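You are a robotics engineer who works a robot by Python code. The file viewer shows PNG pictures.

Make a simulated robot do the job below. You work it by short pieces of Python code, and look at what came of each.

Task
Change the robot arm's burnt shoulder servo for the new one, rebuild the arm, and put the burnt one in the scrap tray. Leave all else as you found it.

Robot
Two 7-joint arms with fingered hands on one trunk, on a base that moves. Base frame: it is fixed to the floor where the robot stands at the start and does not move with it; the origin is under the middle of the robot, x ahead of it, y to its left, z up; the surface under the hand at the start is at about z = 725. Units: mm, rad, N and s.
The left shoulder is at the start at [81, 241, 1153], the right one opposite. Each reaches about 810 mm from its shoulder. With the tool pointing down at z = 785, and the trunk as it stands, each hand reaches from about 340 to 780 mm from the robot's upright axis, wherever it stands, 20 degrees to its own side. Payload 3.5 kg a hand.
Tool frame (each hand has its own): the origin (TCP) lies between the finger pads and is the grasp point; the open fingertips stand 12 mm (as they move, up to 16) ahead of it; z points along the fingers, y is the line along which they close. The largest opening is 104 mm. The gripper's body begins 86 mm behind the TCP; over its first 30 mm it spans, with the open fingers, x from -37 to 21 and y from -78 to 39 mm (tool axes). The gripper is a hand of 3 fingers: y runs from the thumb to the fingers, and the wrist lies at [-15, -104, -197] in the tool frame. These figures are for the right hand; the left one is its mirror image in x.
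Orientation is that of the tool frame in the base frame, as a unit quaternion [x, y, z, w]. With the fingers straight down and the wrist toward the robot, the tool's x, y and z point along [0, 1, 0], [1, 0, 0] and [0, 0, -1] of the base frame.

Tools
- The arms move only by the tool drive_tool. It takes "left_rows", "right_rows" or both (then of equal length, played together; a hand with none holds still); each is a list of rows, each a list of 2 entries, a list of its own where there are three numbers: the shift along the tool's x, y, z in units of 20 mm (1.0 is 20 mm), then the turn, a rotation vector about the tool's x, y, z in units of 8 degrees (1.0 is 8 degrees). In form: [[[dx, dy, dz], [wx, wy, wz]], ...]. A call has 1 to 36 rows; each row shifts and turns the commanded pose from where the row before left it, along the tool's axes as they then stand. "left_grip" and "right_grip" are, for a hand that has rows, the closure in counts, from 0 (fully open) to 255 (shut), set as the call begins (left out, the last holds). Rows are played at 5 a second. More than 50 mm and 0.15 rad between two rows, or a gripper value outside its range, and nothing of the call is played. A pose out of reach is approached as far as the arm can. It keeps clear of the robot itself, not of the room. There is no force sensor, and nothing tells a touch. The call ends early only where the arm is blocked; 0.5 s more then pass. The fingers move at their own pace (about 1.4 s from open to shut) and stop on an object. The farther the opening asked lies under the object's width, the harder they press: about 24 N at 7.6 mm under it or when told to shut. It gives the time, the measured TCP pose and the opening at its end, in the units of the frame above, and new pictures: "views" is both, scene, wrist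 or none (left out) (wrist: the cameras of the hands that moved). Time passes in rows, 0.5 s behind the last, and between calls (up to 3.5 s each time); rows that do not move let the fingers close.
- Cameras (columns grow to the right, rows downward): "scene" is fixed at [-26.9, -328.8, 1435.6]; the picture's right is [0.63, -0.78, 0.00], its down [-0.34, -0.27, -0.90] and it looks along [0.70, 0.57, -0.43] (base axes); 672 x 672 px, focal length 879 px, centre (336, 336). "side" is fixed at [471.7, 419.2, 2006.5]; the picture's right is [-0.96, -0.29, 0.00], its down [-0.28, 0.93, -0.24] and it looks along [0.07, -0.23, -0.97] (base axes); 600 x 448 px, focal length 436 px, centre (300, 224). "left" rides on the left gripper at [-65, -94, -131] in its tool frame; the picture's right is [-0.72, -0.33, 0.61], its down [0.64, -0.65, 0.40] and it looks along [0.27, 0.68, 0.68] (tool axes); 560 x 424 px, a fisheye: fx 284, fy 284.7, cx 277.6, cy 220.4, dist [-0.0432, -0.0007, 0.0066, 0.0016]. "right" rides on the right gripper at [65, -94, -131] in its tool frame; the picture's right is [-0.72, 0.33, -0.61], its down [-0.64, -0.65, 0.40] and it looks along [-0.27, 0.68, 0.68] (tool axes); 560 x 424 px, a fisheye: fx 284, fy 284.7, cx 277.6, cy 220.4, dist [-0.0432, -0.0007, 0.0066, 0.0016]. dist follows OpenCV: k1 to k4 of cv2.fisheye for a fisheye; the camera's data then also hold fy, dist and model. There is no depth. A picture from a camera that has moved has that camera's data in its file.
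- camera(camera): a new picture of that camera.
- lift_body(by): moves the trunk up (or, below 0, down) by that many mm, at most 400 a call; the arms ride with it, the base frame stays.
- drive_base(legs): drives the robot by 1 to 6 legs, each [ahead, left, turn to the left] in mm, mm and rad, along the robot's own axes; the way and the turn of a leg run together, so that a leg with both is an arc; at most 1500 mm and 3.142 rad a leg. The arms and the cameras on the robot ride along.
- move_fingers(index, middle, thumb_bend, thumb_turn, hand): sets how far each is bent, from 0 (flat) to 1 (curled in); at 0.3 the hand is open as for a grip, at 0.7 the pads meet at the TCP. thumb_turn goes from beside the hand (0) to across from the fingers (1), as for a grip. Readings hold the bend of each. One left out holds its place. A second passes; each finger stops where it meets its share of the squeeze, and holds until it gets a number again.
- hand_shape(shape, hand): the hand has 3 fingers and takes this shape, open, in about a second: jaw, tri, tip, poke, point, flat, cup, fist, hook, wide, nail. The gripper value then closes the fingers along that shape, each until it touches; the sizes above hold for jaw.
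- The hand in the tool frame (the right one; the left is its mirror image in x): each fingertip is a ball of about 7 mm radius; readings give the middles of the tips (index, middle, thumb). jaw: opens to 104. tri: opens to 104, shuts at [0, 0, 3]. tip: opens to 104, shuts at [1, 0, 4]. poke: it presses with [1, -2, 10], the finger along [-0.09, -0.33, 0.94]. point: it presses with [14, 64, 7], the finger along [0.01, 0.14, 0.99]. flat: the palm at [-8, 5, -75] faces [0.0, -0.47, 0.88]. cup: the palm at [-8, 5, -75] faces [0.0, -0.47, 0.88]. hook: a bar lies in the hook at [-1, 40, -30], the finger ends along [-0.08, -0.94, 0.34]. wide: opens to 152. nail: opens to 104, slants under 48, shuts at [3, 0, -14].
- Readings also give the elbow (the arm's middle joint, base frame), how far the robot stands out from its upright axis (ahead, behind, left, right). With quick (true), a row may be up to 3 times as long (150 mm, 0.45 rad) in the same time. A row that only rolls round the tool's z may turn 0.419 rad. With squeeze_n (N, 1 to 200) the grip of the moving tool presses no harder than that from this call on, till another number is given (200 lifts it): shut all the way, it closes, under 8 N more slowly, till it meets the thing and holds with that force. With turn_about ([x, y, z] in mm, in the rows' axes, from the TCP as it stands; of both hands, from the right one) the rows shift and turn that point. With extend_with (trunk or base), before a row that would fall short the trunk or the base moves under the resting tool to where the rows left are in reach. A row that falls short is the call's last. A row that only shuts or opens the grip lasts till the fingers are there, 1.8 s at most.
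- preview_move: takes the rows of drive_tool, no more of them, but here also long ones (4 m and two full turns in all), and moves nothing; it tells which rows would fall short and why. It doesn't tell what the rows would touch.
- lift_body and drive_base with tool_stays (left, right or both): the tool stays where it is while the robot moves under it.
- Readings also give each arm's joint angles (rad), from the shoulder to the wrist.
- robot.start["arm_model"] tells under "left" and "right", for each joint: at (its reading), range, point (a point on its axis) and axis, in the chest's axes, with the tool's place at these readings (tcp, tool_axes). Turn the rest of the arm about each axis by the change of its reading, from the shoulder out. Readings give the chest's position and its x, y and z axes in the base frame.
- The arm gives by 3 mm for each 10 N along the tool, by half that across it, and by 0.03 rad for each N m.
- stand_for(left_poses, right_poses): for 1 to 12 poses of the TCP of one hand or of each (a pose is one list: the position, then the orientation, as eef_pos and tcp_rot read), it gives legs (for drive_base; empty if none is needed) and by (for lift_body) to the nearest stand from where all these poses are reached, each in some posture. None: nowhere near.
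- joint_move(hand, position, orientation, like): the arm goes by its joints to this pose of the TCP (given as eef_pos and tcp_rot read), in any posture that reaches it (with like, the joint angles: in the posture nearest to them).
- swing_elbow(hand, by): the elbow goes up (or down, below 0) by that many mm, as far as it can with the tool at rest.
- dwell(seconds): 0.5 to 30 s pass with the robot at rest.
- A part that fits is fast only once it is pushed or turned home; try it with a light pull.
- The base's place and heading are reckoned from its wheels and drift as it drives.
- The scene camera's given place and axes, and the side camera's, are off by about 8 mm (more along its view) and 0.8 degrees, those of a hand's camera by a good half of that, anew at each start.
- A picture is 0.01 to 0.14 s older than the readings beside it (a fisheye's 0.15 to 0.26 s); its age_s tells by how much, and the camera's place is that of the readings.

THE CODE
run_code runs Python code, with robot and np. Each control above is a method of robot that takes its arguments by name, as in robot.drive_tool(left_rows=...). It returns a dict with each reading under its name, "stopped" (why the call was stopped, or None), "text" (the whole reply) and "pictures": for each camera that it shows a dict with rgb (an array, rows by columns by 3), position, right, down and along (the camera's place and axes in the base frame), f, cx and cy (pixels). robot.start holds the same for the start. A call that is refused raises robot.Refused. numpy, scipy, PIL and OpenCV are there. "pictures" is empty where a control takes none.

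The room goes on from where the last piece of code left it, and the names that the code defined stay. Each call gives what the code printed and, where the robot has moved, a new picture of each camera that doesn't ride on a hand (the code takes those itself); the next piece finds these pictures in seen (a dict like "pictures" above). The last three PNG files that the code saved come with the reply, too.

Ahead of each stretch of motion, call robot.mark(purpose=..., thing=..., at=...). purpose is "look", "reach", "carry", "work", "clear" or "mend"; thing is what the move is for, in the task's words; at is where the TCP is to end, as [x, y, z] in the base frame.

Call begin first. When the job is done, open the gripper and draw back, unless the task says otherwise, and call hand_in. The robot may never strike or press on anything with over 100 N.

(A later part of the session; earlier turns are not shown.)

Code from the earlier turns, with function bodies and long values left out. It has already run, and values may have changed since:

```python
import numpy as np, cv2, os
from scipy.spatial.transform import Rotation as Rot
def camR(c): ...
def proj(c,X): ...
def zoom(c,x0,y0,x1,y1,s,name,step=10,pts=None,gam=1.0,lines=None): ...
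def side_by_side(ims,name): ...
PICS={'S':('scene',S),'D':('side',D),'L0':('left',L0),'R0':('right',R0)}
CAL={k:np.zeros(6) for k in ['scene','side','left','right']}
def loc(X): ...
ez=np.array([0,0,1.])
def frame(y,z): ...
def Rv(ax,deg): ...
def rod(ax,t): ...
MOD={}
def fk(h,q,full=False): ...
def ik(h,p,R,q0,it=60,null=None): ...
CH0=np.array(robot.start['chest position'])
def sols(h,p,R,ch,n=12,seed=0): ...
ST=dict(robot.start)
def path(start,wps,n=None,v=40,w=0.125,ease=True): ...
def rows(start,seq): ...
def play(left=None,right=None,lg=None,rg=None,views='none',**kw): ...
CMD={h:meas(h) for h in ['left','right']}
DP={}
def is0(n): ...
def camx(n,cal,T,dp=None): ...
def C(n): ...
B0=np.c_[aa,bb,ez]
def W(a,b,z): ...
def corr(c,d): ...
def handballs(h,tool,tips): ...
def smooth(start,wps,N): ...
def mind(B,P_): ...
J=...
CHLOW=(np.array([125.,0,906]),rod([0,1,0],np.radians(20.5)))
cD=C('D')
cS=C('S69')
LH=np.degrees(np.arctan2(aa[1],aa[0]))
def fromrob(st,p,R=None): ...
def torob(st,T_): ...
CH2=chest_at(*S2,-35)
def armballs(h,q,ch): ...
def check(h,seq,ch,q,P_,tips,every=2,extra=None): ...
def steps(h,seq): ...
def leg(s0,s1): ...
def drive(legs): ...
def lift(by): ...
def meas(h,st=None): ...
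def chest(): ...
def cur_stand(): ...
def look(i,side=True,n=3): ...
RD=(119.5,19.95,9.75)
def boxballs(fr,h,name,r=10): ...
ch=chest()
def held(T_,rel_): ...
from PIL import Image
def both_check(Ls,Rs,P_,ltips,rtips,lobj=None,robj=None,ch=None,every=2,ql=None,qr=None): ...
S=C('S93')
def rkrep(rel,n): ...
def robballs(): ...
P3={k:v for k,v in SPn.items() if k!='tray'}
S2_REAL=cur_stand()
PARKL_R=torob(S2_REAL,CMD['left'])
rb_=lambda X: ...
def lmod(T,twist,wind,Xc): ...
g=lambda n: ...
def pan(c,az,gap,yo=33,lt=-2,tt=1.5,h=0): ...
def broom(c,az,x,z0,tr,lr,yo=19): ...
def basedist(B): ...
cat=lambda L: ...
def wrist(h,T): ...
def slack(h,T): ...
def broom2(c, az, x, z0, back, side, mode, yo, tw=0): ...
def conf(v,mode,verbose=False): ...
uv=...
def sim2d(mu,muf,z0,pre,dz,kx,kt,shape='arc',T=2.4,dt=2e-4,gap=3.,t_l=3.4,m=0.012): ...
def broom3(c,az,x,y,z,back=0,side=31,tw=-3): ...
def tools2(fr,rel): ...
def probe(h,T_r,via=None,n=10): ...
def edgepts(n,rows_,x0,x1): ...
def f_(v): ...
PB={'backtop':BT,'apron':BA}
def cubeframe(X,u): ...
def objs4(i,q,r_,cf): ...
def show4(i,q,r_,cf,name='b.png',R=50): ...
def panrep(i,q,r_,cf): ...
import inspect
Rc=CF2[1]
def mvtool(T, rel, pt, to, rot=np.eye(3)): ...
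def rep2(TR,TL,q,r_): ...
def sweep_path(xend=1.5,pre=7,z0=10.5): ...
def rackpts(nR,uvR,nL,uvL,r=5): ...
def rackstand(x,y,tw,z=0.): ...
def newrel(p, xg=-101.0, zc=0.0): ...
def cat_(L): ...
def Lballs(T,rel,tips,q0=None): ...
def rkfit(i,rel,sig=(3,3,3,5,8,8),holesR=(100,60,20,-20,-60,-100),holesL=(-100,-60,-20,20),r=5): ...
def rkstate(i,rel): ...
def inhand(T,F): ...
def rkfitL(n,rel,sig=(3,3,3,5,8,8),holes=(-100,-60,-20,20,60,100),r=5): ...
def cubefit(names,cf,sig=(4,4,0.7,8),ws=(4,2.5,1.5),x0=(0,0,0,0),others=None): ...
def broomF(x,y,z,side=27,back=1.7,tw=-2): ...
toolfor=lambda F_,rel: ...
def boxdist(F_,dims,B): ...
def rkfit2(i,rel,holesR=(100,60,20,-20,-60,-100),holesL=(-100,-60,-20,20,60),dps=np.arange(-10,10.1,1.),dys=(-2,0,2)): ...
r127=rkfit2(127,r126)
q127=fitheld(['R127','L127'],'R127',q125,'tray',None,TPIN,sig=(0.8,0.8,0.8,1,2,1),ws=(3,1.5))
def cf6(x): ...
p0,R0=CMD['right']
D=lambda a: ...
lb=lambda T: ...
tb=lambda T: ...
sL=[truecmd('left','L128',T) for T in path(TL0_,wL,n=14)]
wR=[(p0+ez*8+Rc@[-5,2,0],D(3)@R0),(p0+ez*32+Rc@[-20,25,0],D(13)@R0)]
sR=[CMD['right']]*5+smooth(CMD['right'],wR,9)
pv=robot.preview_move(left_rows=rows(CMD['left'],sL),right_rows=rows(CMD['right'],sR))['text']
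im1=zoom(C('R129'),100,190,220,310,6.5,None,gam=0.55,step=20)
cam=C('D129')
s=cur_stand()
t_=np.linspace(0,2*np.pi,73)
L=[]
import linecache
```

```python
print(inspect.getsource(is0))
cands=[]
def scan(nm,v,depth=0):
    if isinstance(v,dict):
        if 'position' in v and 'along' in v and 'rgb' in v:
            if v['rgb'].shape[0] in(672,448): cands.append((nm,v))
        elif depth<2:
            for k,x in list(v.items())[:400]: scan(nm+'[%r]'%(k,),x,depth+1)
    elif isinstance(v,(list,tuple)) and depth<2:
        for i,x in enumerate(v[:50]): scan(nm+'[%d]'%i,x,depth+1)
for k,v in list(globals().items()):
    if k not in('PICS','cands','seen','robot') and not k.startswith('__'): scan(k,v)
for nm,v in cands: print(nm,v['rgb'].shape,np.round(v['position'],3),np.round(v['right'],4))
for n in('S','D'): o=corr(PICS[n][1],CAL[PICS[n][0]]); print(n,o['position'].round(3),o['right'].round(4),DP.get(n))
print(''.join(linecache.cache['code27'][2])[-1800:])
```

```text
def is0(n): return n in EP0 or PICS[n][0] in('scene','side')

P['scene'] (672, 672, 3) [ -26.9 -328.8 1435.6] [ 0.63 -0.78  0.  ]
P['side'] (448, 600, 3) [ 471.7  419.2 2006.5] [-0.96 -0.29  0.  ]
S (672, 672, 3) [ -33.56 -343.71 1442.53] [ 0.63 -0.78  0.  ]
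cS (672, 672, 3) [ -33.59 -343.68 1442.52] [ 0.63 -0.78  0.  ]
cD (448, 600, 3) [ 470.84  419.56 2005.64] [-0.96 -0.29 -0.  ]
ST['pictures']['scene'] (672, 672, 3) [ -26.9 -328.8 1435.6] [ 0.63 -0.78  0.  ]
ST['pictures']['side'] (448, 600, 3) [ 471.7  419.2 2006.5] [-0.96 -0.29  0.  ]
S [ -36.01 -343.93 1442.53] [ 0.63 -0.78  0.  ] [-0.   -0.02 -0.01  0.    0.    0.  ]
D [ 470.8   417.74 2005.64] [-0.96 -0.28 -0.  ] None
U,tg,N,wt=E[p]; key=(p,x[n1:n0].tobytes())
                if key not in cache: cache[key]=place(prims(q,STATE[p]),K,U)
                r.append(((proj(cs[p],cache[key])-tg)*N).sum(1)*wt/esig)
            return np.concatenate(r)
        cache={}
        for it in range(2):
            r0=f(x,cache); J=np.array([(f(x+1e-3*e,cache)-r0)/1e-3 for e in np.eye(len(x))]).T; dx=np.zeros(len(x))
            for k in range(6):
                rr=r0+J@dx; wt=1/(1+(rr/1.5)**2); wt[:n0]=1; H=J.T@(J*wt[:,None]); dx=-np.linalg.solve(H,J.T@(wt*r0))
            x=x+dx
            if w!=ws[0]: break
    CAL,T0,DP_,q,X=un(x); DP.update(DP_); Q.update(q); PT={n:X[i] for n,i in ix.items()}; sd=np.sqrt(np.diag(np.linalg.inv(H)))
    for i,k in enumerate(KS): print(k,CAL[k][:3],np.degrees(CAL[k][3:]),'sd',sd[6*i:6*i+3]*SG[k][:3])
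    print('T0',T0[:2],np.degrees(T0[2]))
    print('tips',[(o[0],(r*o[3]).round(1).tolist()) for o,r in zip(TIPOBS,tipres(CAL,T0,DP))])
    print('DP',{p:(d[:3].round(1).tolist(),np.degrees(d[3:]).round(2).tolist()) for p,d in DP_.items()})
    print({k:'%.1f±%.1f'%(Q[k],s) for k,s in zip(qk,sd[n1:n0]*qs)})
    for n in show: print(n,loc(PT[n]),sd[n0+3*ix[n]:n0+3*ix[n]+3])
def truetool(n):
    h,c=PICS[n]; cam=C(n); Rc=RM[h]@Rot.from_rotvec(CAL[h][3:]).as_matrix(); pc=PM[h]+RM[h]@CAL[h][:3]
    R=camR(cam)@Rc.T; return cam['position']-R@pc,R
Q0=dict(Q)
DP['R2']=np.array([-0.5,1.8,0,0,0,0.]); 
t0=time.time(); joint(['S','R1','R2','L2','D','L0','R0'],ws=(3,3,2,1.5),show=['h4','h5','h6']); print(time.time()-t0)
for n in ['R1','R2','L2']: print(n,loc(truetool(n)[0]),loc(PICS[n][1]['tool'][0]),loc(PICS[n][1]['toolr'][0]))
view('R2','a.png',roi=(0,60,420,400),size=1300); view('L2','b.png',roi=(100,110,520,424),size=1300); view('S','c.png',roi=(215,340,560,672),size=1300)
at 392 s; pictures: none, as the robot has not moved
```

```python
for n,cc in(('D',cD),('S',cS),('S',S)):
    o=corr(PICS[n][1],CAL[PICS[n][0]]+(DP.get(n) if DP.get(n) is not None else 0)); Rz=camR(cc)@camR(o).T; th=np.arctan2(Rz[1,0],Rz[0,0]); pv_=np.array([215.,360,0])
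    t=cc['position']-(rod([0,0,1],th)@(o['position']-pv_)+pv_); print(n,t.round(3),np.degrees(Rot.from_matrix(Rz).as_rotvec()).round(4))
    if n=='D': T0_SAVE=np.array([t[0],t[1],th])
T0=T0_SAVE.copy()
def sidecheck(n,name='a.png',roi=(380,20,600,380),sc=3):
    cam=C(n); s=cur_stand(); t_=np.linspace(0,2*np.pi,73); L=[]
    for rr,z in((240,120),(200,265)):
        uv=proj(cam,np.c_[s[0][0]+rr*np.cos(t_),s[0][1]+rr*np.sin(t_),np.full(73,z)]); L+=[[uv[i],uv[i+1]] for i in range(0,72,2)]
    ch=chest()
    for h in('left','right'):
        J=[ch[0]+ch[1]@x for x in fk(h,np.array(ST[h+'_joint angles']),True)[2]]; uv=proj(cam,np.array(J+[meas(h)[0]])); L+=[[uv[i],uv[i+1]] for i in range(len(uv)-1)]
    uv=proj(cam,np.array([W(-188,b,727) for b in(-800,400)])); L+=[[uv[0],uv[1]]]
    zoom(cam,*roi,sc,None,gam=0.8,step=20,lines=L).save(name)
sidecheck('D129')
```

```text
D [0.22 1.02 0.  ] [-0.   -0.    0.18]
S [ 0.07  1.08 -0.02] [0.   0.01 0.19]
S [ 0.19  1.03 -0.02] [-0.    0.    0.18]
at 392 s; pictures: a.png
```

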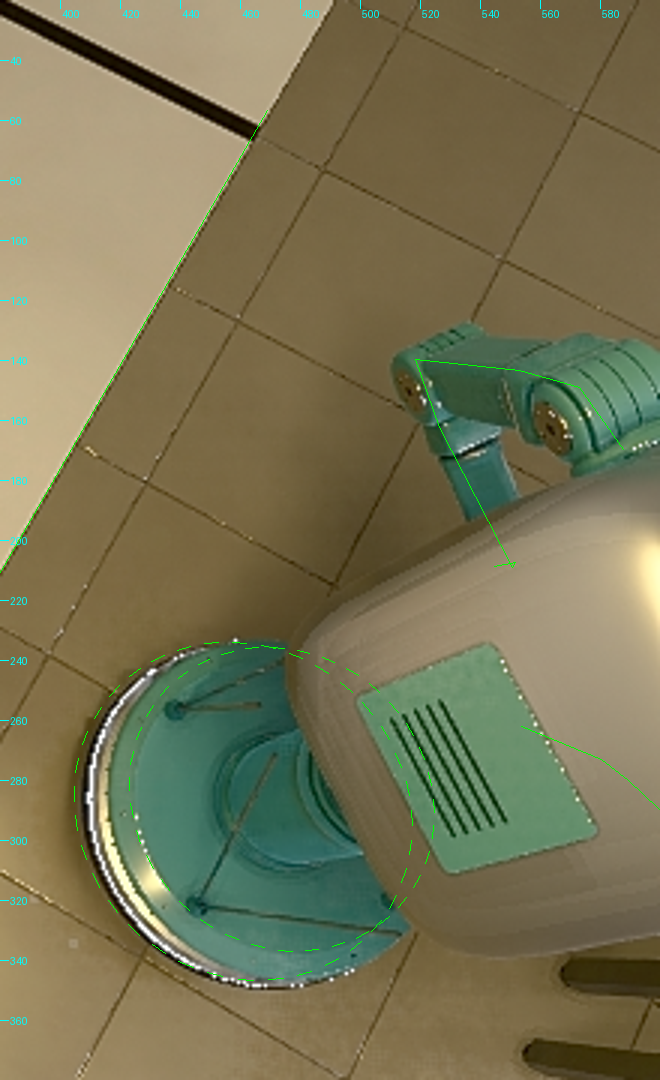

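```python
FT={'ftop':('box',W(130,-500,690),B0,np.array([318.,1500,37])),'fleg0':('box',W(-170,-600,360),B0,np.array([35.,30,360])),'fleg1':('box',W(-170,-680,360),B0,np.array([35.,30,360]))}
def sweep2(legs,B=None,n=8,PS=None):
    s=cur_stand(); B=B or robballs(); X0=(B[0]-np.r_[s[0],0])@rod([0,0,1],s[1]); xy,hd=np.array(s[0]),s[1]
    for a_,l_,th in legs:
        for k in range(n*5):
            xy=xy+(rod([0,0,1],hd+th/(n*10))@[a_,l_,0])[:2]/(n*5); hd+=th/(n*5)
            if k%5==4:
                X=np.r_[xy,0]+X0@rod([0,0,1],hd).T
                print(loc(np.r_[xy,0])[:2].round(),round(np.degrees(hd)-LH),*[mind((X,B[1],B[2]),p) for p in (PS or (FT,PB))])
sweep2([[0,0,np.radians(40)]])
```

```text
[-659. -257.] -117 (178, 'fleg1', 'upper') (55, 'backtop', 'upper')
[-659. -257.] -112 (144, 'fleg0', 'upper') (61, 'backtop', 'upper')
[-659. -257.] -107 (112, 'fleg0', 'upper') (69, 'backtop', 'upper')
[-659. -257.] -102 (82, 'fleg0', 'upper') (80, 'backtop', 'upper')
[-659. -257.] -97 (56, 'fleg0', 'upper') (93, 'backtop', 'upper')
[-659. -257.] -92 (43, 'fleg0', 'upper') (109, 'backtop', 'upper')
[-659. -257.] -87 (28, 'ftop', 'upper') (128, 'backtop', 'upper')
[-659. -257.] -82 (10, 'ftop', 'upper') (149, 'backtop', 'upper')
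at 392 s; pictures: none, as the robot has not moved
```

```python
robot.mark(purpose='mend',thing='camera cube: carry it in the tray back to the table',at=list(map(float,W(150,-280,900))))
r=drive([[0,0,float(np.radians(19))]]); st=cur_stand()
look(130,side=True); sidecheck('D130')
im1=zoom(C('R130'),100,190,220,310,5,None,gam=0.55,step=20); im1.save('b.png')
print(mind(robballs(),FT),mind(robballs(),PB))
```

```text
t 393.5 stopped None stand [-658.7 -260.7    0. ] -103.75 out [453.0, 240.0, 435.0, 380.0]
left loc [-622.7  -669.48  325.  ] err(loc) [ 2.17  1.81 -2.38] rot err deg [ 0.85  0.92 -0.4 ] w 33.0 tips [[-6.1, 23.5, 3.8], [10.5, 23.6, 4.3], [-0.8, -26.3, 3.2]] q [0.731, 0.559, -1.56, 1.799, -0.449, -1.323, 1.379] el [-356. -591.  637.]
right loc [-827.63 -610.23  183.8 ] err(loc) [-1.98  1.22  0.85] rot err deg [ 0.15 -0.09  0.07] w 117.4 tips [[5.3, 64.5, -1.0], [-10.1, 65.8, 0.7], [-0.1, -63.7, -1.8]] q [0.731, 0.332, -1.454, 0.967, 0.517, -0.082, -0.48] el [-1029.  -431.   613.]
(92, 'fleg0', 'upper') (76, 'backtop', 'upper')
at 394 s; pictures: scene, side, a.png, b.png
```

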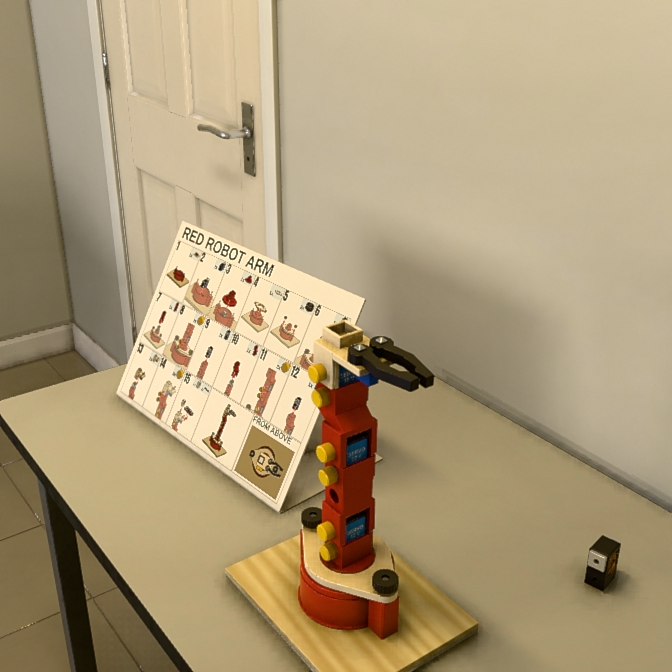

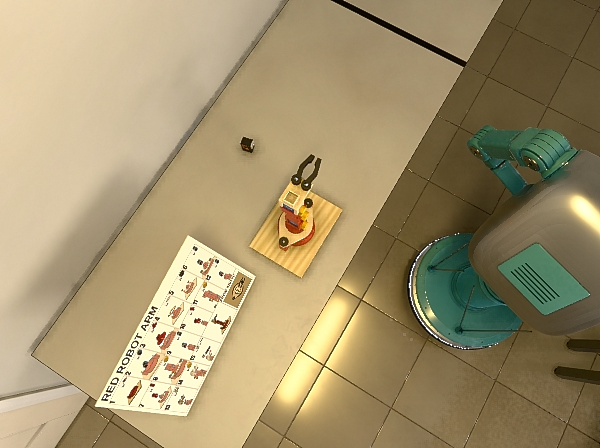

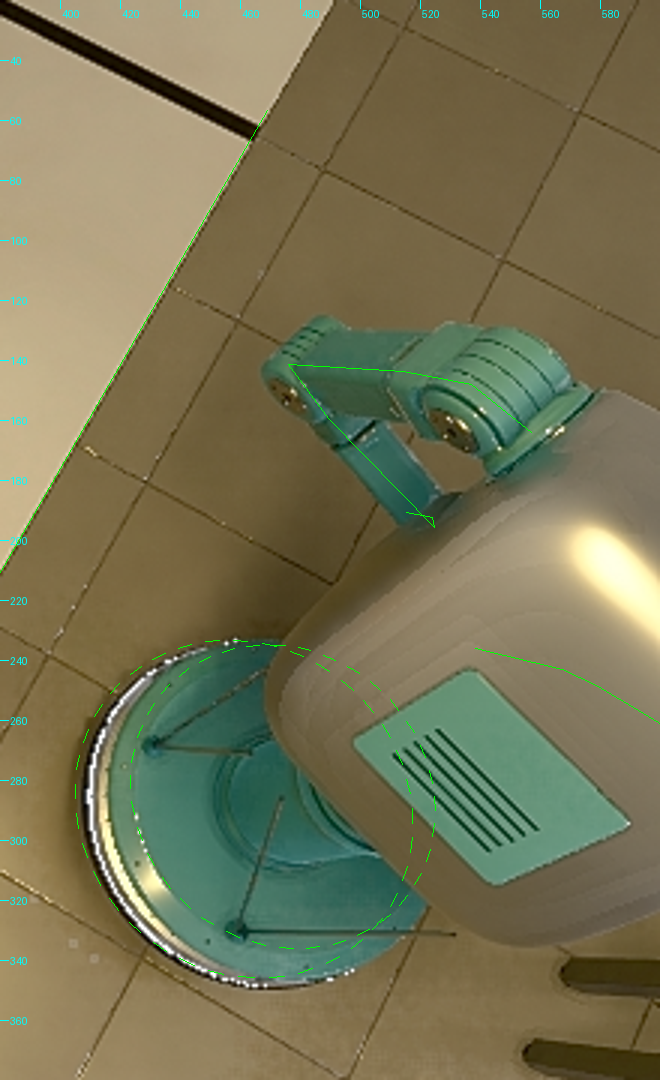

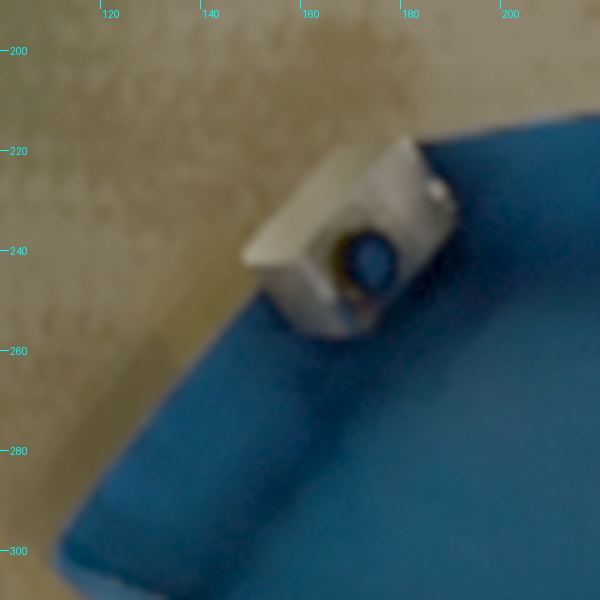

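```python
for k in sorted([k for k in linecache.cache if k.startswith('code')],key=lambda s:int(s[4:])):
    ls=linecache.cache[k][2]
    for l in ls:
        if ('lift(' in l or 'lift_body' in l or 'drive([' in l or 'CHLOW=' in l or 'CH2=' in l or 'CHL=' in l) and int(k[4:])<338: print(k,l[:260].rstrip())
print(CH0,CH2,CHLOW)
```

```text
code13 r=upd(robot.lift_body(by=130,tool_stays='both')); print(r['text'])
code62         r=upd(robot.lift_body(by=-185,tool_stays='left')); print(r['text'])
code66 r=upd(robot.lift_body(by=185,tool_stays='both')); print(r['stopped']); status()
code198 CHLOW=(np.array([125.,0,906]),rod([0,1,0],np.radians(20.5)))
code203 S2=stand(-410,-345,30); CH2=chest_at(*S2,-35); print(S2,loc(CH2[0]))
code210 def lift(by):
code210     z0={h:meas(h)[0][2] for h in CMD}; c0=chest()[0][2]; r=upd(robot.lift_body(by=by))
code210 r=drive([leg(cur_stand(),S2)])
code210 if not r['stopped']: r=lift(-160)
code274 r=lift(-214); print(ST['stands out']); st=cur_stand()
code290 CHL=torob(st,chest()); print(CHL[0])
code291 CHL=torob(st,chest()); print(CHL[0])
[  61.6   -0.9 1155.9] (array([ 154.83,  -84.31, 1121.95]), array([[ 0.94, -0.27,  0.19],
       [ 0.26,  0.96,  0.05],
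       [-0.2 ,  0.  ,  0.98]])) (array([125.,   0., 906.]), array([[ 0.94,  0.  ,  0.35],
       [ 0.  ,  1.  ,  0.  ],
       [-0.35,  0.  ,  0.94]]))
at 394 s; pictures: none, as the robot has not moved
```

```python
r=lift(214); st=cur_stand()
look(131,side=True)
im1=zoom(C('R131'),100,190,220,310,5,None,gam=0.55,step=20); im1.save('b.png')
print(mind(robballs(),FT),mind(robballs(),PB))
for h in('left','right'):
    T=torob(st,meas(h)); print(h,T[0].round(),T[1].round(2).tolist()); print('cmd err',(meas(h)[0]-CMD[h][0]).round(1))
side_by_side([Image.fromarray(PICS['L131'][1]['rgb']),Image.fromarray(PICS['R131'][1]['rgb'])],'a.png')
```

```text
t 396.8 stopped None chest [  70.3   -0.  1120.2] 11.9 [-215.0, 539.0]
left loc [-623.35 -669.76  539.2 ] err(loc) [ 1.52  1.54 -2.38] rot err deg [ 0.62  1.   -0.33] w 32.7 tips [[-6.9, 22.9, 4.1], [10.5, 23.6, 4.3], [0.2, -27.4, 3.3]] q [0.169, 0.325, -0.852, 1.614, -0.464, -0.998, 0.801] el [-379. -432.  821.]
right loc [-826.54 -610.45  397.7 ] err(loc) [-0.88  1.    0.85] rot err deg [ 0.05 -0.15  0.03] w 117.2 tips [[5.3, 64.5, -1.0], [-10.1, 65.8, 0.7], [-0.1, -63.7, -1.8]] q [0.747, 0.063, -2.047, 0.433, 0.37, 0.248, 0.288] el [-945. -429.  848.]
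(155, 'ftop', 'upper') (146, 'backtop', 'fore')
left [389. 131. 539.] [[0.21, 0.98, 0.05], [0.95, -0.22, 0.24], [0.24, 0.0, -0.97]]
cmd err [ 1.9  1.1 -2.4]
right [380. -80. 398.] [[-0.97, 0.13, 0.21], [0.12, 0.99, -0.07], [-0.22, -0.05, -0.98]]
cmd err [-0.6  1.2  0.9]
at 397 s; pictures: scene, side, b.png, a.png
```

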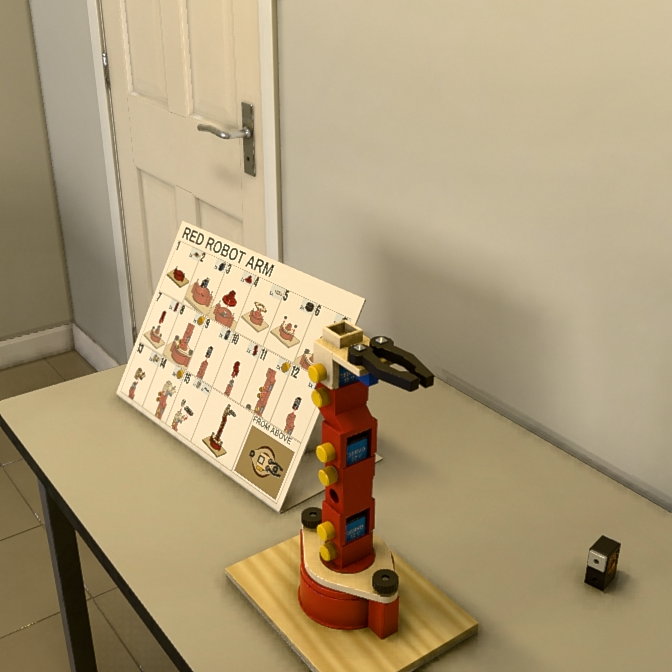

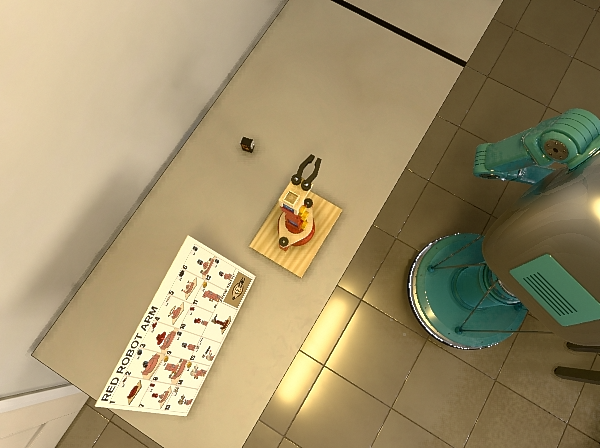

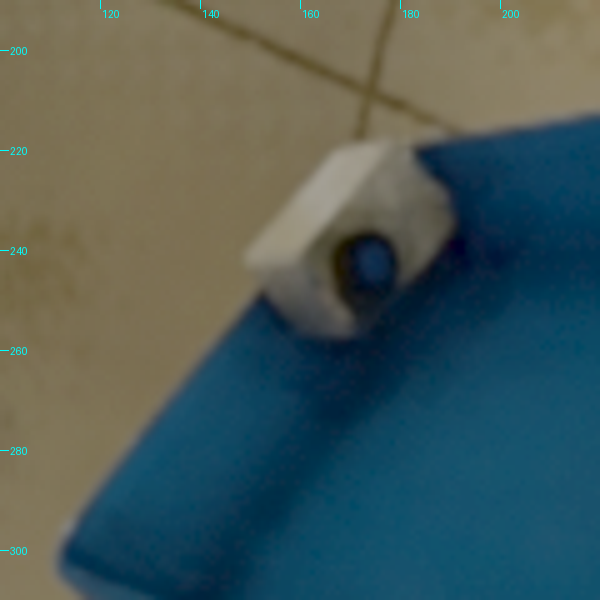

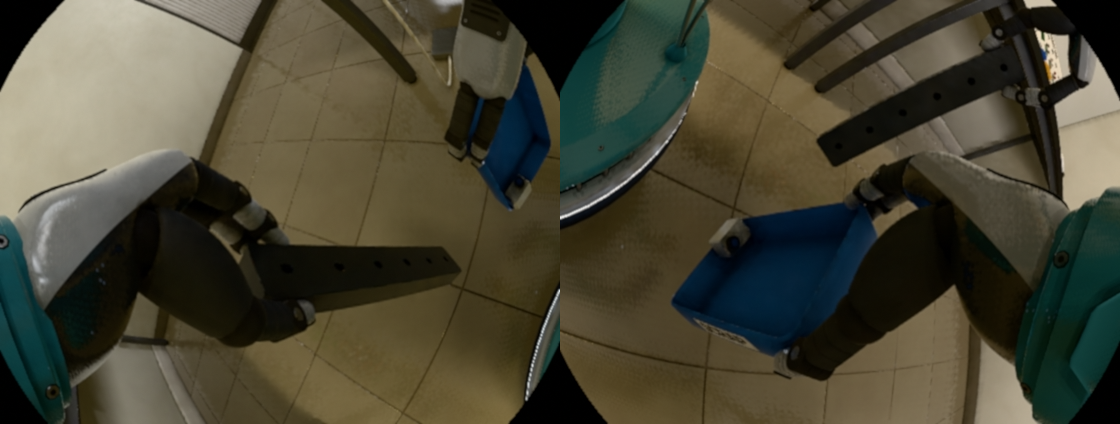

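```python
r131=rkfit2(131,r127,holesR=(100,60,20,-20,-60)); rkrep(r131,'L131')
lb=lambda T:boxballs(held(T,r131),RD,'rack')
def hangR2(st_,P_,yaw,lean=0,tau=0,rel=None):
    Rz=rod([0,0,1],st_[1])@Rv(ez,yaw)@Rv([1,0,0],-tau)@Rv([0,1,0],lean); Rf=Rz@np.c_[[0,0,-1.],[0,1.,0],[-1.,0,0]]
    return fromrob(st_,P_),Rf@np.linalg.inv((rel or q127)[1])
for P_,yw in (((460,-280,925),-10),((460,-280,925),-25),((480,-300,925),-35),((500,-300,925),0)):
    T=hangR2(st,P_,yw,15); print(P_,yw,[(o[0].round(2).tolist(),round(o[1],2),rb_(o[2]).round().tolist()) for o in sols('right',T[0],T[1],chest(),n=8)[:2]])
TLc=fromrob(st,PARKL_R[0]+[0,0,8],PARKL_R[1]); print([(o[0].round(2).tolist(),round(o[1],2),rb_(o[2]).round().tolist()) for o in sols('left',TLc[0],TLc[1],chest(),n=8)[:2]])
```

```text
seed [ 6.03 -1.    0.  ]
fit [ 0.38  1.31  0.72 -0.03  0.64  0.5 ] sd [0.2  0.2  0.24 0.17 0.1  0.33] n 210 med 0.41
p 26.2 yaw -0.0 twist 0.4 tips [[-93.3, 24.3, 6.9], [-100.8, 25.1, -8.8], [-97.2, -26.0, 0.5]] low 321.1
(460, -280, 925) -10 [([-0.58, 1.94, 0.66, 1.99, 2.2, -0.81, -1.08], np.float64(0.52), [194.0, -516.0, 1188.0]), ([1.13, 1.24, -0.78, 1.99, 1.79, -1.26, -0.85], np.float64(0.52), [196.0, -519.0, 1062.0])]
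(460, -280, 925) -25 [([1.07, 1.28, -0.72, 2.1, 1.62, -1.17, -0.51], np.float64(0.41), [183.0, -524.0, 1064.0]), ([1.27, 1.33, -0.97, 2.1, -1.48, 1.1, 2.62], np.float64(0.38), [181.0, -528.0, 1084.0])]
(480, -300, 925) -35 [([1.06, 1.28, -0.71, 2.06, 1.53, -1.16, -0.37], np.float64(0.45), [183.0, -524.0, 1064.0]), ([-0.23, 2.39, 0.0, 2.07, -0.29, 0.27, 1.9], np.float64(0.18), [208.0, -447.0, 1303.0])]
(500, -300, 925) 0 [([1.55, 1.18, -1.25, 1.7, -1.15, 1.28, 1.94], np.float64(0.72), [229.0, -509.0, 1093.0]), ([1.26, 1.11, -0.86, 1.7, 1.87, -1.42, -1.15], np.float64(0.59), [233.0, -501.0, 1057.0])]
[]
at 397 s; pictures: none, as the robot has not moved
```

```python
TRc=hangR2(st,(470,-290,930),-15,16)
def lpose2(P_,tilt,yaw): return fromrob(st,P_),rod([0,0,1],st[1])@Rv(ez,yaw)@np.array(frame([1,0,0],[0,np.sin(np.radians(tilt)),-np.cos(np.radians(tilt))]))
print(torob(st,lpose2((408,-67,992),36,-55))[1].round(2))
for P_,tl,yw in (((408,-67,1000),36,-55),((420,-40,1000),34,-70),((430,-40,1000),34,-85),((400,0,1000),34,-90),((440,-60,1000),34,-40)):
    T=lpose2(P_,tl,yw); sq=path(CMD['left'],[T],n=20); q_=np.array(ST['left_joint angles']); rng=MOD['left']['rng']; m_=rng.mean(1); half=(rng[:,1]-rng[:,0])/2; c_=chest()
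    for T_ in sq: q_,e=ik('left',c_[1].T@(T_[0]-c_[0]),c_[1].T@T_[1],q_,it=12,null=lambda q:-0.1*((q-m_)/half)**3)
    print(P_,tl,yw,q_.round(2),round(e,1),rb_(c_[0]+c_[1]@fk('left',q_,True)[2][3]).round(),robot.preview_move(left_rows=rows(CMD['left'],sq))['text'].split('\n')[0][:150])
sq=path(CMD['right'],[TRc],n=22); print(robot.preview_move(right_rows=rows(CMD['right'],sq))['text'].split('\n')[0][:200])
o=check('right',sq,chest(),ST['right_joint angles'],{**PB,**FT},ST['right_fingertips'],every=3)
```

```text
[[ 0.66  0.57  0.48]
 [ 0.46 -0.82  0.34]
 [ 0.59  0.   -0.81]]
(408, -67, 1000) 36 -55 [ 0.81 -0.4  -0.91  2.12 -0.41 -2.01 -0.48] 64.8 [256. 102. 904.] every row is in reach
(420, -40, 1000) 34 -70 [ 1.28  0.02 -0.98  2.26  0.54 -1.97  0.08] 0.0 [363. 222. 986.] every row is in reach
(430, -40, 1000) 34 -85 [ 1.4   0.23 -1.02  2.25  0.83 -1.63 -0.02] 0.0 [ 374.  286. 1021.] every row is in reach
(400, 0, 1000) 34 -90 [ 1.41  0.4  -0.98  2.42  0.97 -1.57 -0.03] 0.0 [ 363.  336. 1026.] left hand would fall short: row 14, 15 (row 14: joint 4 at its end (1 is at the shoulder); short by 9.0 mm and 0.017 rad; another posture of the arm r
(440, -60, 1000) 34 -40 [ 0.9  -0.4  -0.86  1.95 -0.5  -2.01 -0.31] 79.5 [276. 103. 921.] every row is in reach
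every row is in reach
  2 [-848. -615.  450.] [ 0.89  0.36 -1.95  1.02  0.31 -0.02  0.26] e0 hand (160, 'backtop', 'wrist') arm (88, 'backtop', 'fore') 
  5 [-882. -621.  530.] [ 1.1   0.6  -2.01  1.45  0.43 -0.17  0.22] e0 hand (116, 'backtop', 'wrist') arm (72, 'backtop', 'fore') 
  8 [-916. -626.  610.] [ 1.35  0.79 -2.11  1.73  0.67 -0.23  0.08] e0 hand (96, 'backtop', 'wrist') arm (84, 'backtop', 'fore') 
  11 [-950. -632.  690.] [ 1.65  0.93 -2.24  1.92  1.1  -0.26 -0.24] e0 hand (94, 'backtop', 'thumb') arm (99, 'backtop', 'wrist') 
  14 [-984. -637.  770.] [ 1.68  1.15 -1.98  2.03  1.53 -0.54 -0.66] e0 hand (67, 'backtop', 'thumb') arm (144, 'backtop', 'wrist') 
  17 [-1018.  -643.   850.] [ 1.62  1.28 -1.62  2.04  1.74 -0.84 -0.78] e0 hand (103, 'backtop', 'thumb') arm (212, 'backtop', 'wrist') 
  20 [-1049.  -648.   923.] [ 1.61  1.31 -1.35  1.97  1.88 -1.08 -0.82] e0 hand (170, 'backtop', 'thumb') arm (282, 'backtop', 'wrist') 
  21 [-1052.  -649.   930.] [ 1.59  1.31 -1.3   1.96  1.88 -1.11 -0.82] e0 hand (176, 'backtop', 'thumb') arm (289, 'backtop', 'wrist')
at 397 s; pictures: scene, side
```

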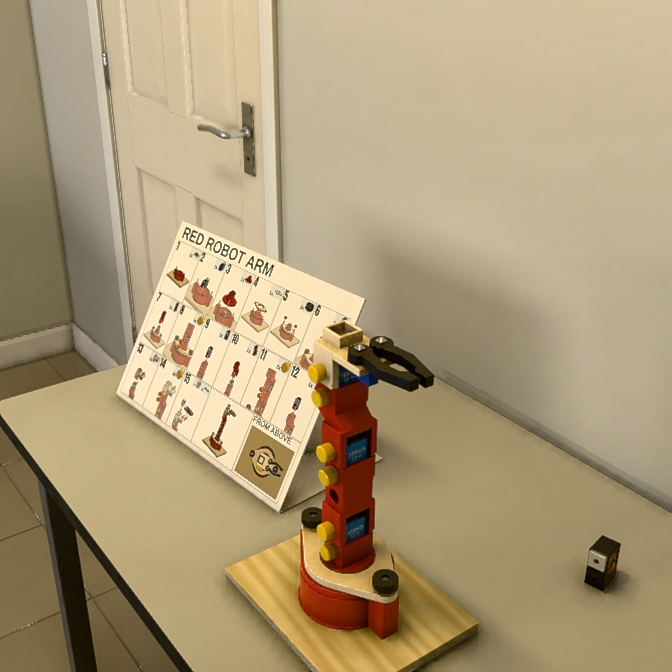

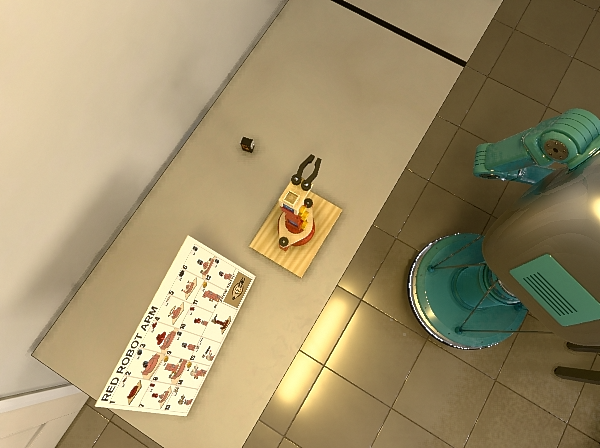

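```python
TRc=hangR2(st,(475,-265,935),-15,16); TLc=lpose2((415,-55,1005),35,-66)
sR=path(CMD['right'],[hangR2(st,(420,-150,700),-10,17),TRc],n=24)
sL=path(CMD['left'],[lpose2((420,90,800),25,-45),TLc],n=24)
qq=both_check(sL,sR,{**PB,**FT},ST['left_fingertips'],ST['right_fingertips'],lb,tb,every=2)
print(robot.preview_move(left_rows=rows(CMD['left'],sL),right_rows=rows(CMD['right'],sR))['text'].split('\n')[0][:200],steps('left',sL),steps('right',sR))
ch=chest(); Bp=cat_([handballs('left',TLc,ST['left_fingertips']),armballs('left',qq['left'],ch),lb(TLc),handballs('right',TRc,ST['right_fingertips']),armballs('right',qq['right'],ch),tb(TRc)])
PT3={k:v for k,v in P3.items() if k not in('back','table')}
sweep2([leg(cur_stand(),S2_REAL)],Bp,n=10,PS=(PT3,FT,PB)); print(leg(cur_stand(),S2_REAL))
```

```text
1 L [-626. -673.  566.] [ 0.2  0.3 -0.9  1.7 -0.4 -1.1  0.7] e0 (151, 'ftop', 'upper') | R [-830. -613.  423.] [ 0.8  0.2 -2.   0.8  0.3  0.1  0.3] e0 (112, 'backtop', 'fore') | pair (104, 'rack', 'index')
3 L [-630. -677.  615.] [ 0.2  0.4 -0.9  1.9 -0.4 -1.2  0.6] e0 (141, 'ftop', 'upper') | R [-839. -616.  476.] [ 1.   0.4 -2.   1.2  0.4 -0.1  0.3] e0 (89, 'backtop', 'fore') | pair (114, 'rack', 'index')
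5 L [-637. -680.  662.] [ 0.2  0.4 -0.9  2.1 -0.3 -1.3  0.4] e0 (138, 'ftop', 'upper') | R [-851. -619.  528.] [ 1.1  0.5 -2.   1.4  0.5 -0.2  0.2] e0 (88, 'backtop', 'fore') | pair (123, 'rack', 'index')
7 L [-646. -683.  708.] [ 0.3  0.4 -0.9  2.2 -0.2 -1.4  0.3] e0 (142, 'ftop', 'upper') | R [-865. -623.  579.] [ 1.2  0.6 -2.   1.6  0.6 -0.3  0.1] e0 (98, 'backtop', 'fore') | pair (131, 'rack', 'index')
9 L [-657. -687.  752.] [ 0.4  0.4 -0.9  2.3 -0.1 -1.5  0.2] e0 (152, 'ftop', 'upper') | R [-880. -627.  629.] [ 1.4  0.7 -2.1  1.8  0.8 -0.3 -0. ] e0 (115, 'backtop', 'fore') | pair (138, 'rack', 'index')
11 L [-669. -690.  795.] [ 0.5  0.4 -0.9  2.4 -0.  -1.6  0.1] e0 (163, 'fleg0', 'upper') | R [-897. -631.  679.] [ 1.5  0.8 -2.   1.9  1.1 -0.4 -0.2] e0 (131, 'backtop', 'wrist') | pair (143, 'index', 'middle')
13 L [-684. -691.  836.] [ 0.6  0.3 -0.9  2.4  0.1 -1.7  0. ] e0 (183, 'fleg0', 'upper') | R [-914. -636.  727.] [ 1.5  1.  -1.9  2.   1.3 -0.5 -0.4] e0 (128, 'backtop', 'thumb') | pair (140, 'index', 'middle')
15 L [-705. -687.  876.] [ 0.8  0.3 -0.9  2.4  0.1 -1.9  0. ] e0 (217, 'fleg0', 'upper') | R [-935. -640.  775.] [ 1.5  1.1 -1.7  2.1  1.4 -0.7 -0.5] e0 (114, 'backtop', 'thumb') | pair (133, 'index', 'index')
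17 L [-731. -679.  914.] [ 0.9  0.2 -1.   2.4  0.2 -2.   0.1] e0 (261, 'fleg0', 'upper') | R [-959. -645.  822.] [ 1.5  1.1 -1.5  2.1  1.5 -0.8 -0.6] e0 (102, 'backtop', 'tray') | pair (125, 'index', 'index')
19 L [-761. -669.  952.] [ 1.1  0.1 -1.   2.3  0.4 -2.   0.1] e0 (313, 'fleg0', 'upper') | R [-986. -651.  868.] [ 1.5  1.2 -1.4  2.1  1.7 -0.9 -0.6] e0 (83, 'backtop', 'tray') | pair (117, 'index', 'index')
21 L [-793. -657.  988.] [ 1.3  0.  -1.1  2.3  0.5 -2.   0.3] e0 (301, 'backtop', 'rack') | R [-1014.  -656.   913.] [ 1.5  1.2 -1.3  2.   1.8 -1.1 -0.7] e0 (63, 'backtop', 'tray') | pair (111, 'index', 'index')
23 L [-811. -651. 1005.] [ 1.5  0.  -1.2  2.2  0.7 -1.9  0.4] e0 (287, 'backtop', 'rack') | R [-1029.  -659.   935.] [ 1.5  1.2 -1.2  2.   1.8 -1.1 -0.7] e0 (62, 'backtop', 'tray') | pair (110, 'index', 'index')
every row is in reach (np.float64(25.1), np.float64(0.053)) (np.float64(26.9), np.float64(0.009))
[-653. -294.] -90 (424, 'jaws', 'upper') (346, 'fleg1', 'upper') (139, 'backtop', 'tray')
[-640. -325.] -77 (386, 'jaws', 'upper') (302, 'fleg0', 'upper') (250, 'backtop', 'tray')
[-620. -352.] -64 (350, 'jaws', 'upper') (253, 'fleg1', 'rack') (306, 'backtop', 'upper')
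[-594. -373.] -50 (316, 'jaws', 'upper') (144, 'fleg1', 'rack') (361, 'backtop', 'upper')
[-565. -388.] -37 (261, 'jaws', 'upper') (72, 'fleg1', 'rack') (457, 'backtop', 'upper')
[-532. -396.] -23 (184, 'jaws', 'upper') (60, 'ftop', 'tray') (583, 'backtop', 'upper')
[-498. -396.] -10 (89, 'jaws', 'upper') (60, 'ftop', 'tray') (696, 'backtop', 'upper')
[-466. -389.] 3 (20, 'jaws', 'upper') (60, 'ftop', 'tray') (777, 'backtop', 'upper')
[-436. -374.] 17 (49, 'brack', 'upper') (60, 'ftop', 'tray') (766, 'backtop', 'upper')
[-410. -352.] 30 (61, 'board', 'rack') (60, 'ftop', 'tray') (738, 'backtop', 'upper')
[321.8352436497379, 96.49277507259673, 2.3343105317970796]
at 397 s; pictures: scene, side
```

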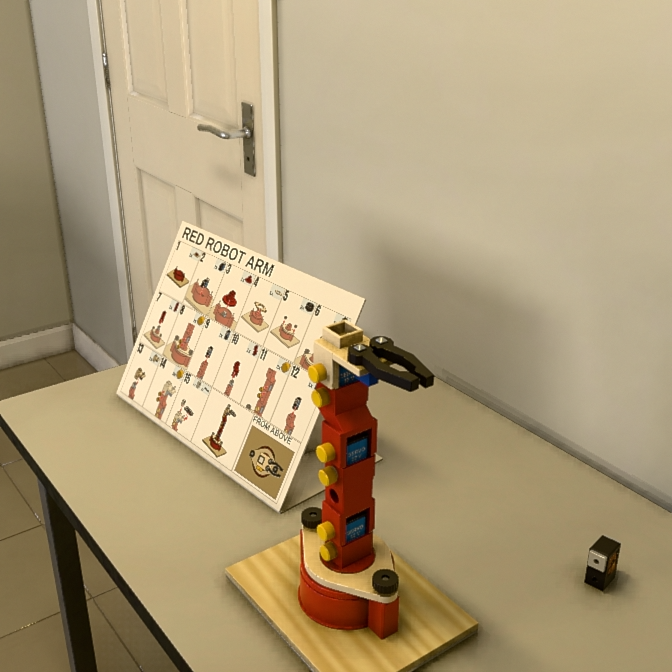

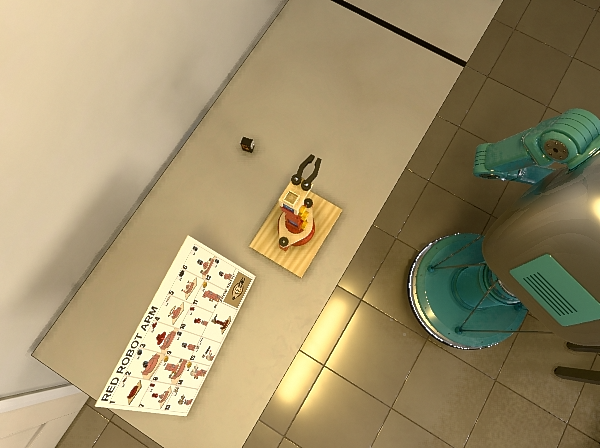

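```python
r=play(left=sL,right=sR)
look(132,side=True)
im1=zoom(C('R132'),100,190,220,310,5,None,gam=0.55,step=20); im1.save('b.png')
side_by_side([Image.fromarray(PICS['L132'][1]['rgb']),Image.fromarray(PICS['R132'][1]['rgb'])],'a.png')
print(torob(st,chest())[0])
```

```text
t 402.0 stopped None
left loc [-800.34 -653.33 1006.  ] err(loc) [10.24 -2.48  1.  ] rot err deg [ 0.93  1.03 -0.53] w 32.6 tips [[-5.9, 21.9, 4.0], [10.5, 23.6, 4.3], [0.2, -27.4, 3.3]] q [1.393, 0.03, -1.066, 2.257, 0.586, -1.967, 0.258] el [-536. -678. 1015.]
right loc [-1029.46  -657.19   936.1 ] err(loc) [-0.64  2.1   1.1 ] rot err deg [-0.06 -0.24  0.23] w 117.8 tips [[5.3, 64.5, -1.0], [-10.1, 65.8, 0.7], [-0.7, -63.6, -1.8]] q [2.253, 1.232, -2.075, 1.979, 2.025, -0.901, -0.834] el [-1212.  -330.  1158.]
[  72.18    0.23 1121.2 ]
at 402 s; pictures: scene, side, b.png, a.png
```

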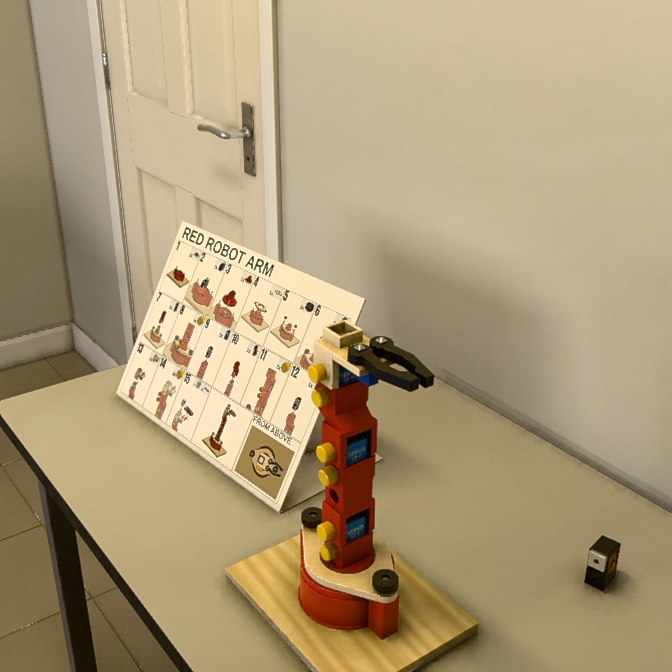

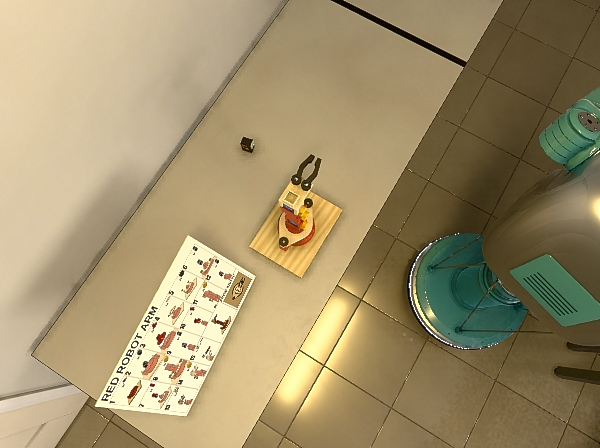

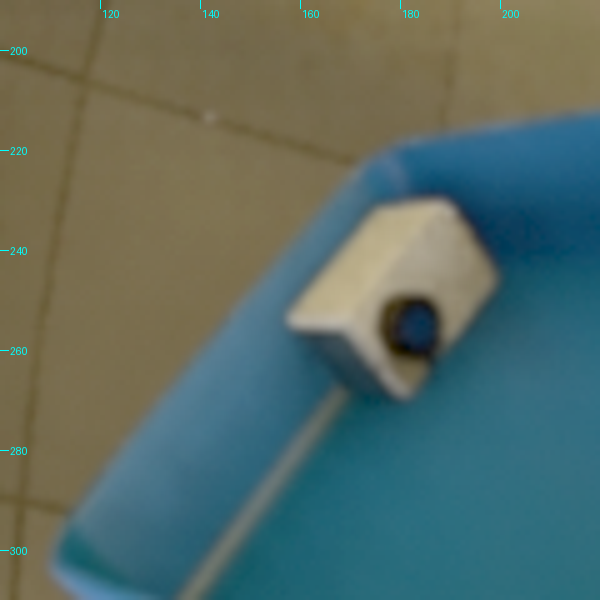

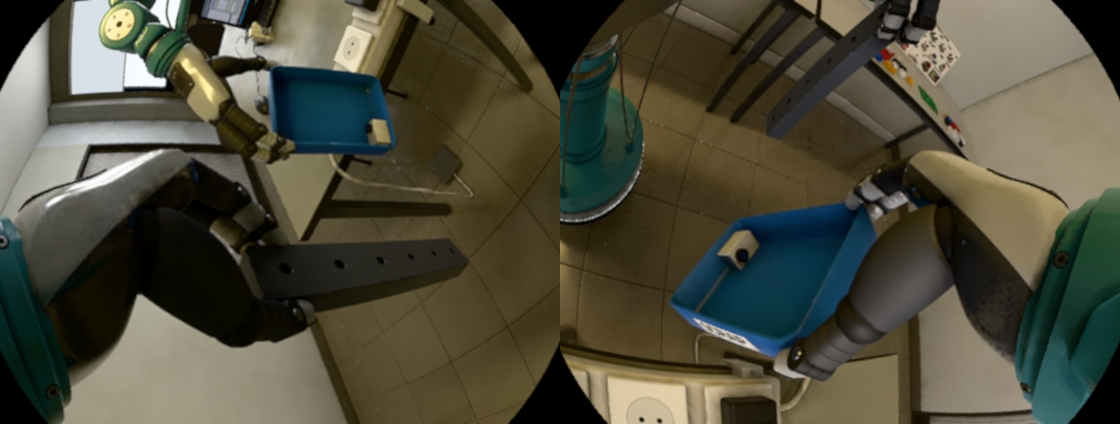

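```python
for h in CMD: CMD[h]=meas(h)
CHS=fromrob(S2_REAL,*torob(st,chest())); print(loc(CHS[0]))
def typeA(az,lean): # tool y at azimuth az (local frame), wrist leaning to az+90 (lean>0) or az-90 (lean<0)
    Rz=B0@Rv(ez,az); return frame(Rz[:,0],-ez*np.cos(np.radians(lean))-Rz[:,1]*np.sin(np.radians(lean)))
print((B0.T@typeA(90,45)).round(2))
for site in ((200,-290),(120,-280)):
  for az in (0,20,40,60,80,100,120,140,160):
    out=[]
    for z,lean,back in ((862,50,62),(742,42,0)):
        R=typeA(az,lean); P_=W(*site,z)+(B0@Rv(ez,az))[:,1]*back; s_=sols('right',P_,R,CHS,n=6)
        out.append((s_[0][0].round(1).tolist(),round(float(s_[0][1]),2),loc(s_[0][2]).round().tolist()) if s_ else None)
    print(site,az,*out)
```

```text
[-347.77 -315.71 1121.2 ]
[[-0.71  0.    0.71]
 [ 0.    1.   -0.  ]
 [-0.71  0.   -0.71]]
(200, -290) 0 ([1.1, -0.3, -0.4, 1.0, -1.0, -1.9, 0.3], 0.09, [-52.0, -318.0, 948.0]) ([0.8, -0.1, -0.4, 1.2, -0.9, -1.7, 0.5], 0.28, [-78.0, -387.0, 876.0])
(200, -290) 20 ([0.8, -0.2, -0.5, 1.5, -1.0, -1.8, -0.0], 0.19, [-91.0, -358.0, 886.0]) ([0.6, 0.0, -0.4, 1.5, -0.7, -1.6, 0.2], 0.42, [-96.0, -439.0, 847.0])
(200, -290) 40 ([0.6, -0.1, -0.5, 1.9, -0.8, -1.7, -0.2], 0.32, [-106.0, -417.0, 850.0]) ([0.5, 0.2, -0.5, 1.7, -0.5, -1.4, 0.0], 0.59, [-98.0, -498.0, 836.0])
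(200, -290) 60 ([0.5, 0.1, -0.5, 2.2, -0.5, -1.6, -0.4], 0.33, [-111.0, -486.0, 832.0]) ([0.7, 0.7, -1.0, 1.9, -0.1, -1.3, 0.3], 0.62, [-2.0, -596.0, 913.0])
(200, -290) 80 ([0.8, 0.9, -1.0, 2.4, 0.1, -1.4, 0.1], 0.15, [14.0, -631.0, 950.0]) ([0.8, 0.9, -1.0, 1.9, 0.1, -0.9, 0.1], 0.58, [3.0, -641.0, 944.0])
(200, -290) 100 ([0.2, 0.4, -0.0, 2.4, -2.6, 1.3, 2.0], 0.14, [-134.0, -596.0, 836.0]) ([0.5, 0.8, -0.6, 1.9, 0.7, -0.7, -0.8], 0.65, [-36.0, -658.0, 916.0])
(200, -290) 120 ([0.2, 1.0, -0.1, 2.2, -1.9, 0.8, 1.8], 0.3, [-64.0, -719.0, 949.0]) ([0.7, 1.0, -0.8, 1.7, -1.7, 0.5, 1.6], 0.81, [-2.0, -669.0, 961.0])
(200, -290) 140 ([0.3, 0.9, -0.0, 1.9, 1.7, -1.1, -2.0], 0.58, [-50.0, -700.0, 940.0]) ([0.9, 0.9, -0.9, 1.5, -1.1, 0.8, 0.9], 1.06, [20.0, -648.0, 973.0])
(200, -290) 160 ([1.1, 1.2, -1.1, 1.6, -0.7, 1.2, 0.5], 0.85, [20.0, -698.0, 1049.0]) ([1.1, 0.8, -1.1, 1.1, -1.0, 1.2, 0.5], 0.81, [46.0, -603.0, 984.0])
(120, -280) 0 ([0.9, -0.4, -0.4, 1.2, -1.2, -2.0, 0.2], 0.0, [-113.0, -310.0, 915.0]) ([0.6, -0.2, -0.4, 1.4, -1.0, -1.8, 0.4], 0.18, [-143.0, -385.0, 851.0])
(120, -280) 20 ([0.6, -0.3, -0.6, 1.6, -1.2, -1.9, -0.0], 0.07, [-150.0, -350.0, 870.0]) ([0.4, -0.1, -0.5, 1.7, -0.9, -1.7, 0.2], 0.3, [-159.0, -435.0, 829.0])
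(120, -280) 40 ([0.4, -0.2, -0.6, 2.0, -1.0, -1.7, -0.3], 0.18, [-179.0, -401.0, 838.0]) ([0.3, 0.1, -0.5, 1.9, -0.7, -1.5, 0.0], 0.47, [-160.0, -493.0, 819.0])
(120, -280) 60 ([0.3, -0.0, -0.7, 2.3, -0.8, -1.6, -0.5], 0.21, [-189.0, -466.0, 819.0]) ([0.5, 0.6, -0.9, 2.1, -0.3, -1.4, 0.3], 0.44, [-50.0, -588.0, 871.0])
(120, -280) 80 None ([0.6, 0.8, -1.0, 2.1, -0.1, -1.1, 0.2], 0.37, [-25.0, -641.0, 914.0])
(120, -280) 100 None ([0.3, 0.8, -0.6, 2.1, 0.4, -0.8, -0.6], 0.4, [-74.0, -667.0, 894.0])
(120, -280) 120 ([-0.0, 0.6, 0.1, 2.5, -2.2, 1.1, 1.8], 0.02, [-140.0, -682.0, 875.0]) ([0.2, 0.7, -0.3, 2.0, -2.1, 0.8, 1.7], 0.52, [-89.0, -662.0, 883.0])
(120, -280) 140 ([0.1, 1.3, -0.2, 2.2, 1.8, -0.7, -1.9], 0.27, [-53.0, -754.0, 1019.0]) ([0.4, 0.9, -0.5, 1.8, 1.6, -0.9, -1.9], 0.71, [-38.0, -668.0, 921.0])
(120, -280) 160 ([0.3, 0.9, -0.1, 1.9, 1.9, -1.4, -2.2], 0.58, [-47.0, -698.0, 940.0]) ([0.9, 1.0, -1.0, 1.6, -1.1, 1.0, 0.7], 0.95, [20.0, -649.0, 974.0])
at 402 s; pictures: none, as the robot has not moved
```

```python
th=float(S2_REAL[1]-cur_stand()[1]); print(np.degrees(th))
s1=(cur_stand()[0],S2_REAL[1])
sweep2([[0,0,th],leg(s1,S2_REAL)],n=7,PS=(PT3,FT,PB))
```

```text
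133.74614154491144
[-659. -261.] -85 (391, 'jaws', 'upper') (300, 'fleg0', 'upper') (177, 'backtop', 'tray')
[-659. -261.] -66 (347, 'jaws', 'upper') (255, 'ftop', 'upper') (334, 'backtop', 'tray')
[-659. -261.] -46 (282, 'jaws', 'upper') (176, 'fleg0', 'rack') (408, 'backtop', 'upper')
[-659. -261.] -27 (182, 'jaws', 'upper') (106, 'ftop', 'rack') (509, 'backtop', 'upper')
[-659. -261.] -8 (175, 'jaws', 'upper') (69, 'ftop', 'rack') (580, 'backtop', 'upper')
[-659. -261.] 11 (157, 'board', 'rack') (61, 'ftop', 'tray') (606, 'backtop', 'upper')
[-659. -261.] 30 (117, 'board', 'tray') (61, 'ftop', 'tray') (538, 'backtop', 'upper')
[-623. -274.] 30 (114, 'board', 'tray') (61, 'ftop', 'tray') (565, 'backtop', 'upper')
[-588. -287.] 30 (96, 'board', 'rack') (61, 'ftop', 'tray') (593, 'backtop', 'upper')
[-552. -300.] 30 (69, 'board', 'rack') (61, 'ftop', 'tray') (621, 'backtop', 'upper')
[-517. -313.] 30 (53, 'board', 'rack') (61, 'ftop', 'tray') (650, 'backtop', 'upper')
[-481. -326.] 30 (50, 'board', 'rack') (61, 'ftop', 'tray') (679, 'backtop', 'upper')
[-446. -339.] 30 (53, 'board', 'rack') (61, 'ftop', 'tray') (709, 'backtop', 'upper')
[-410. -352.] 30 (59, 'board', 'rack') (61, 'ftop', 'tray') (739, 'backtop', 'upper')
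at 402 s; pictures: none, as the robot has not moved
```

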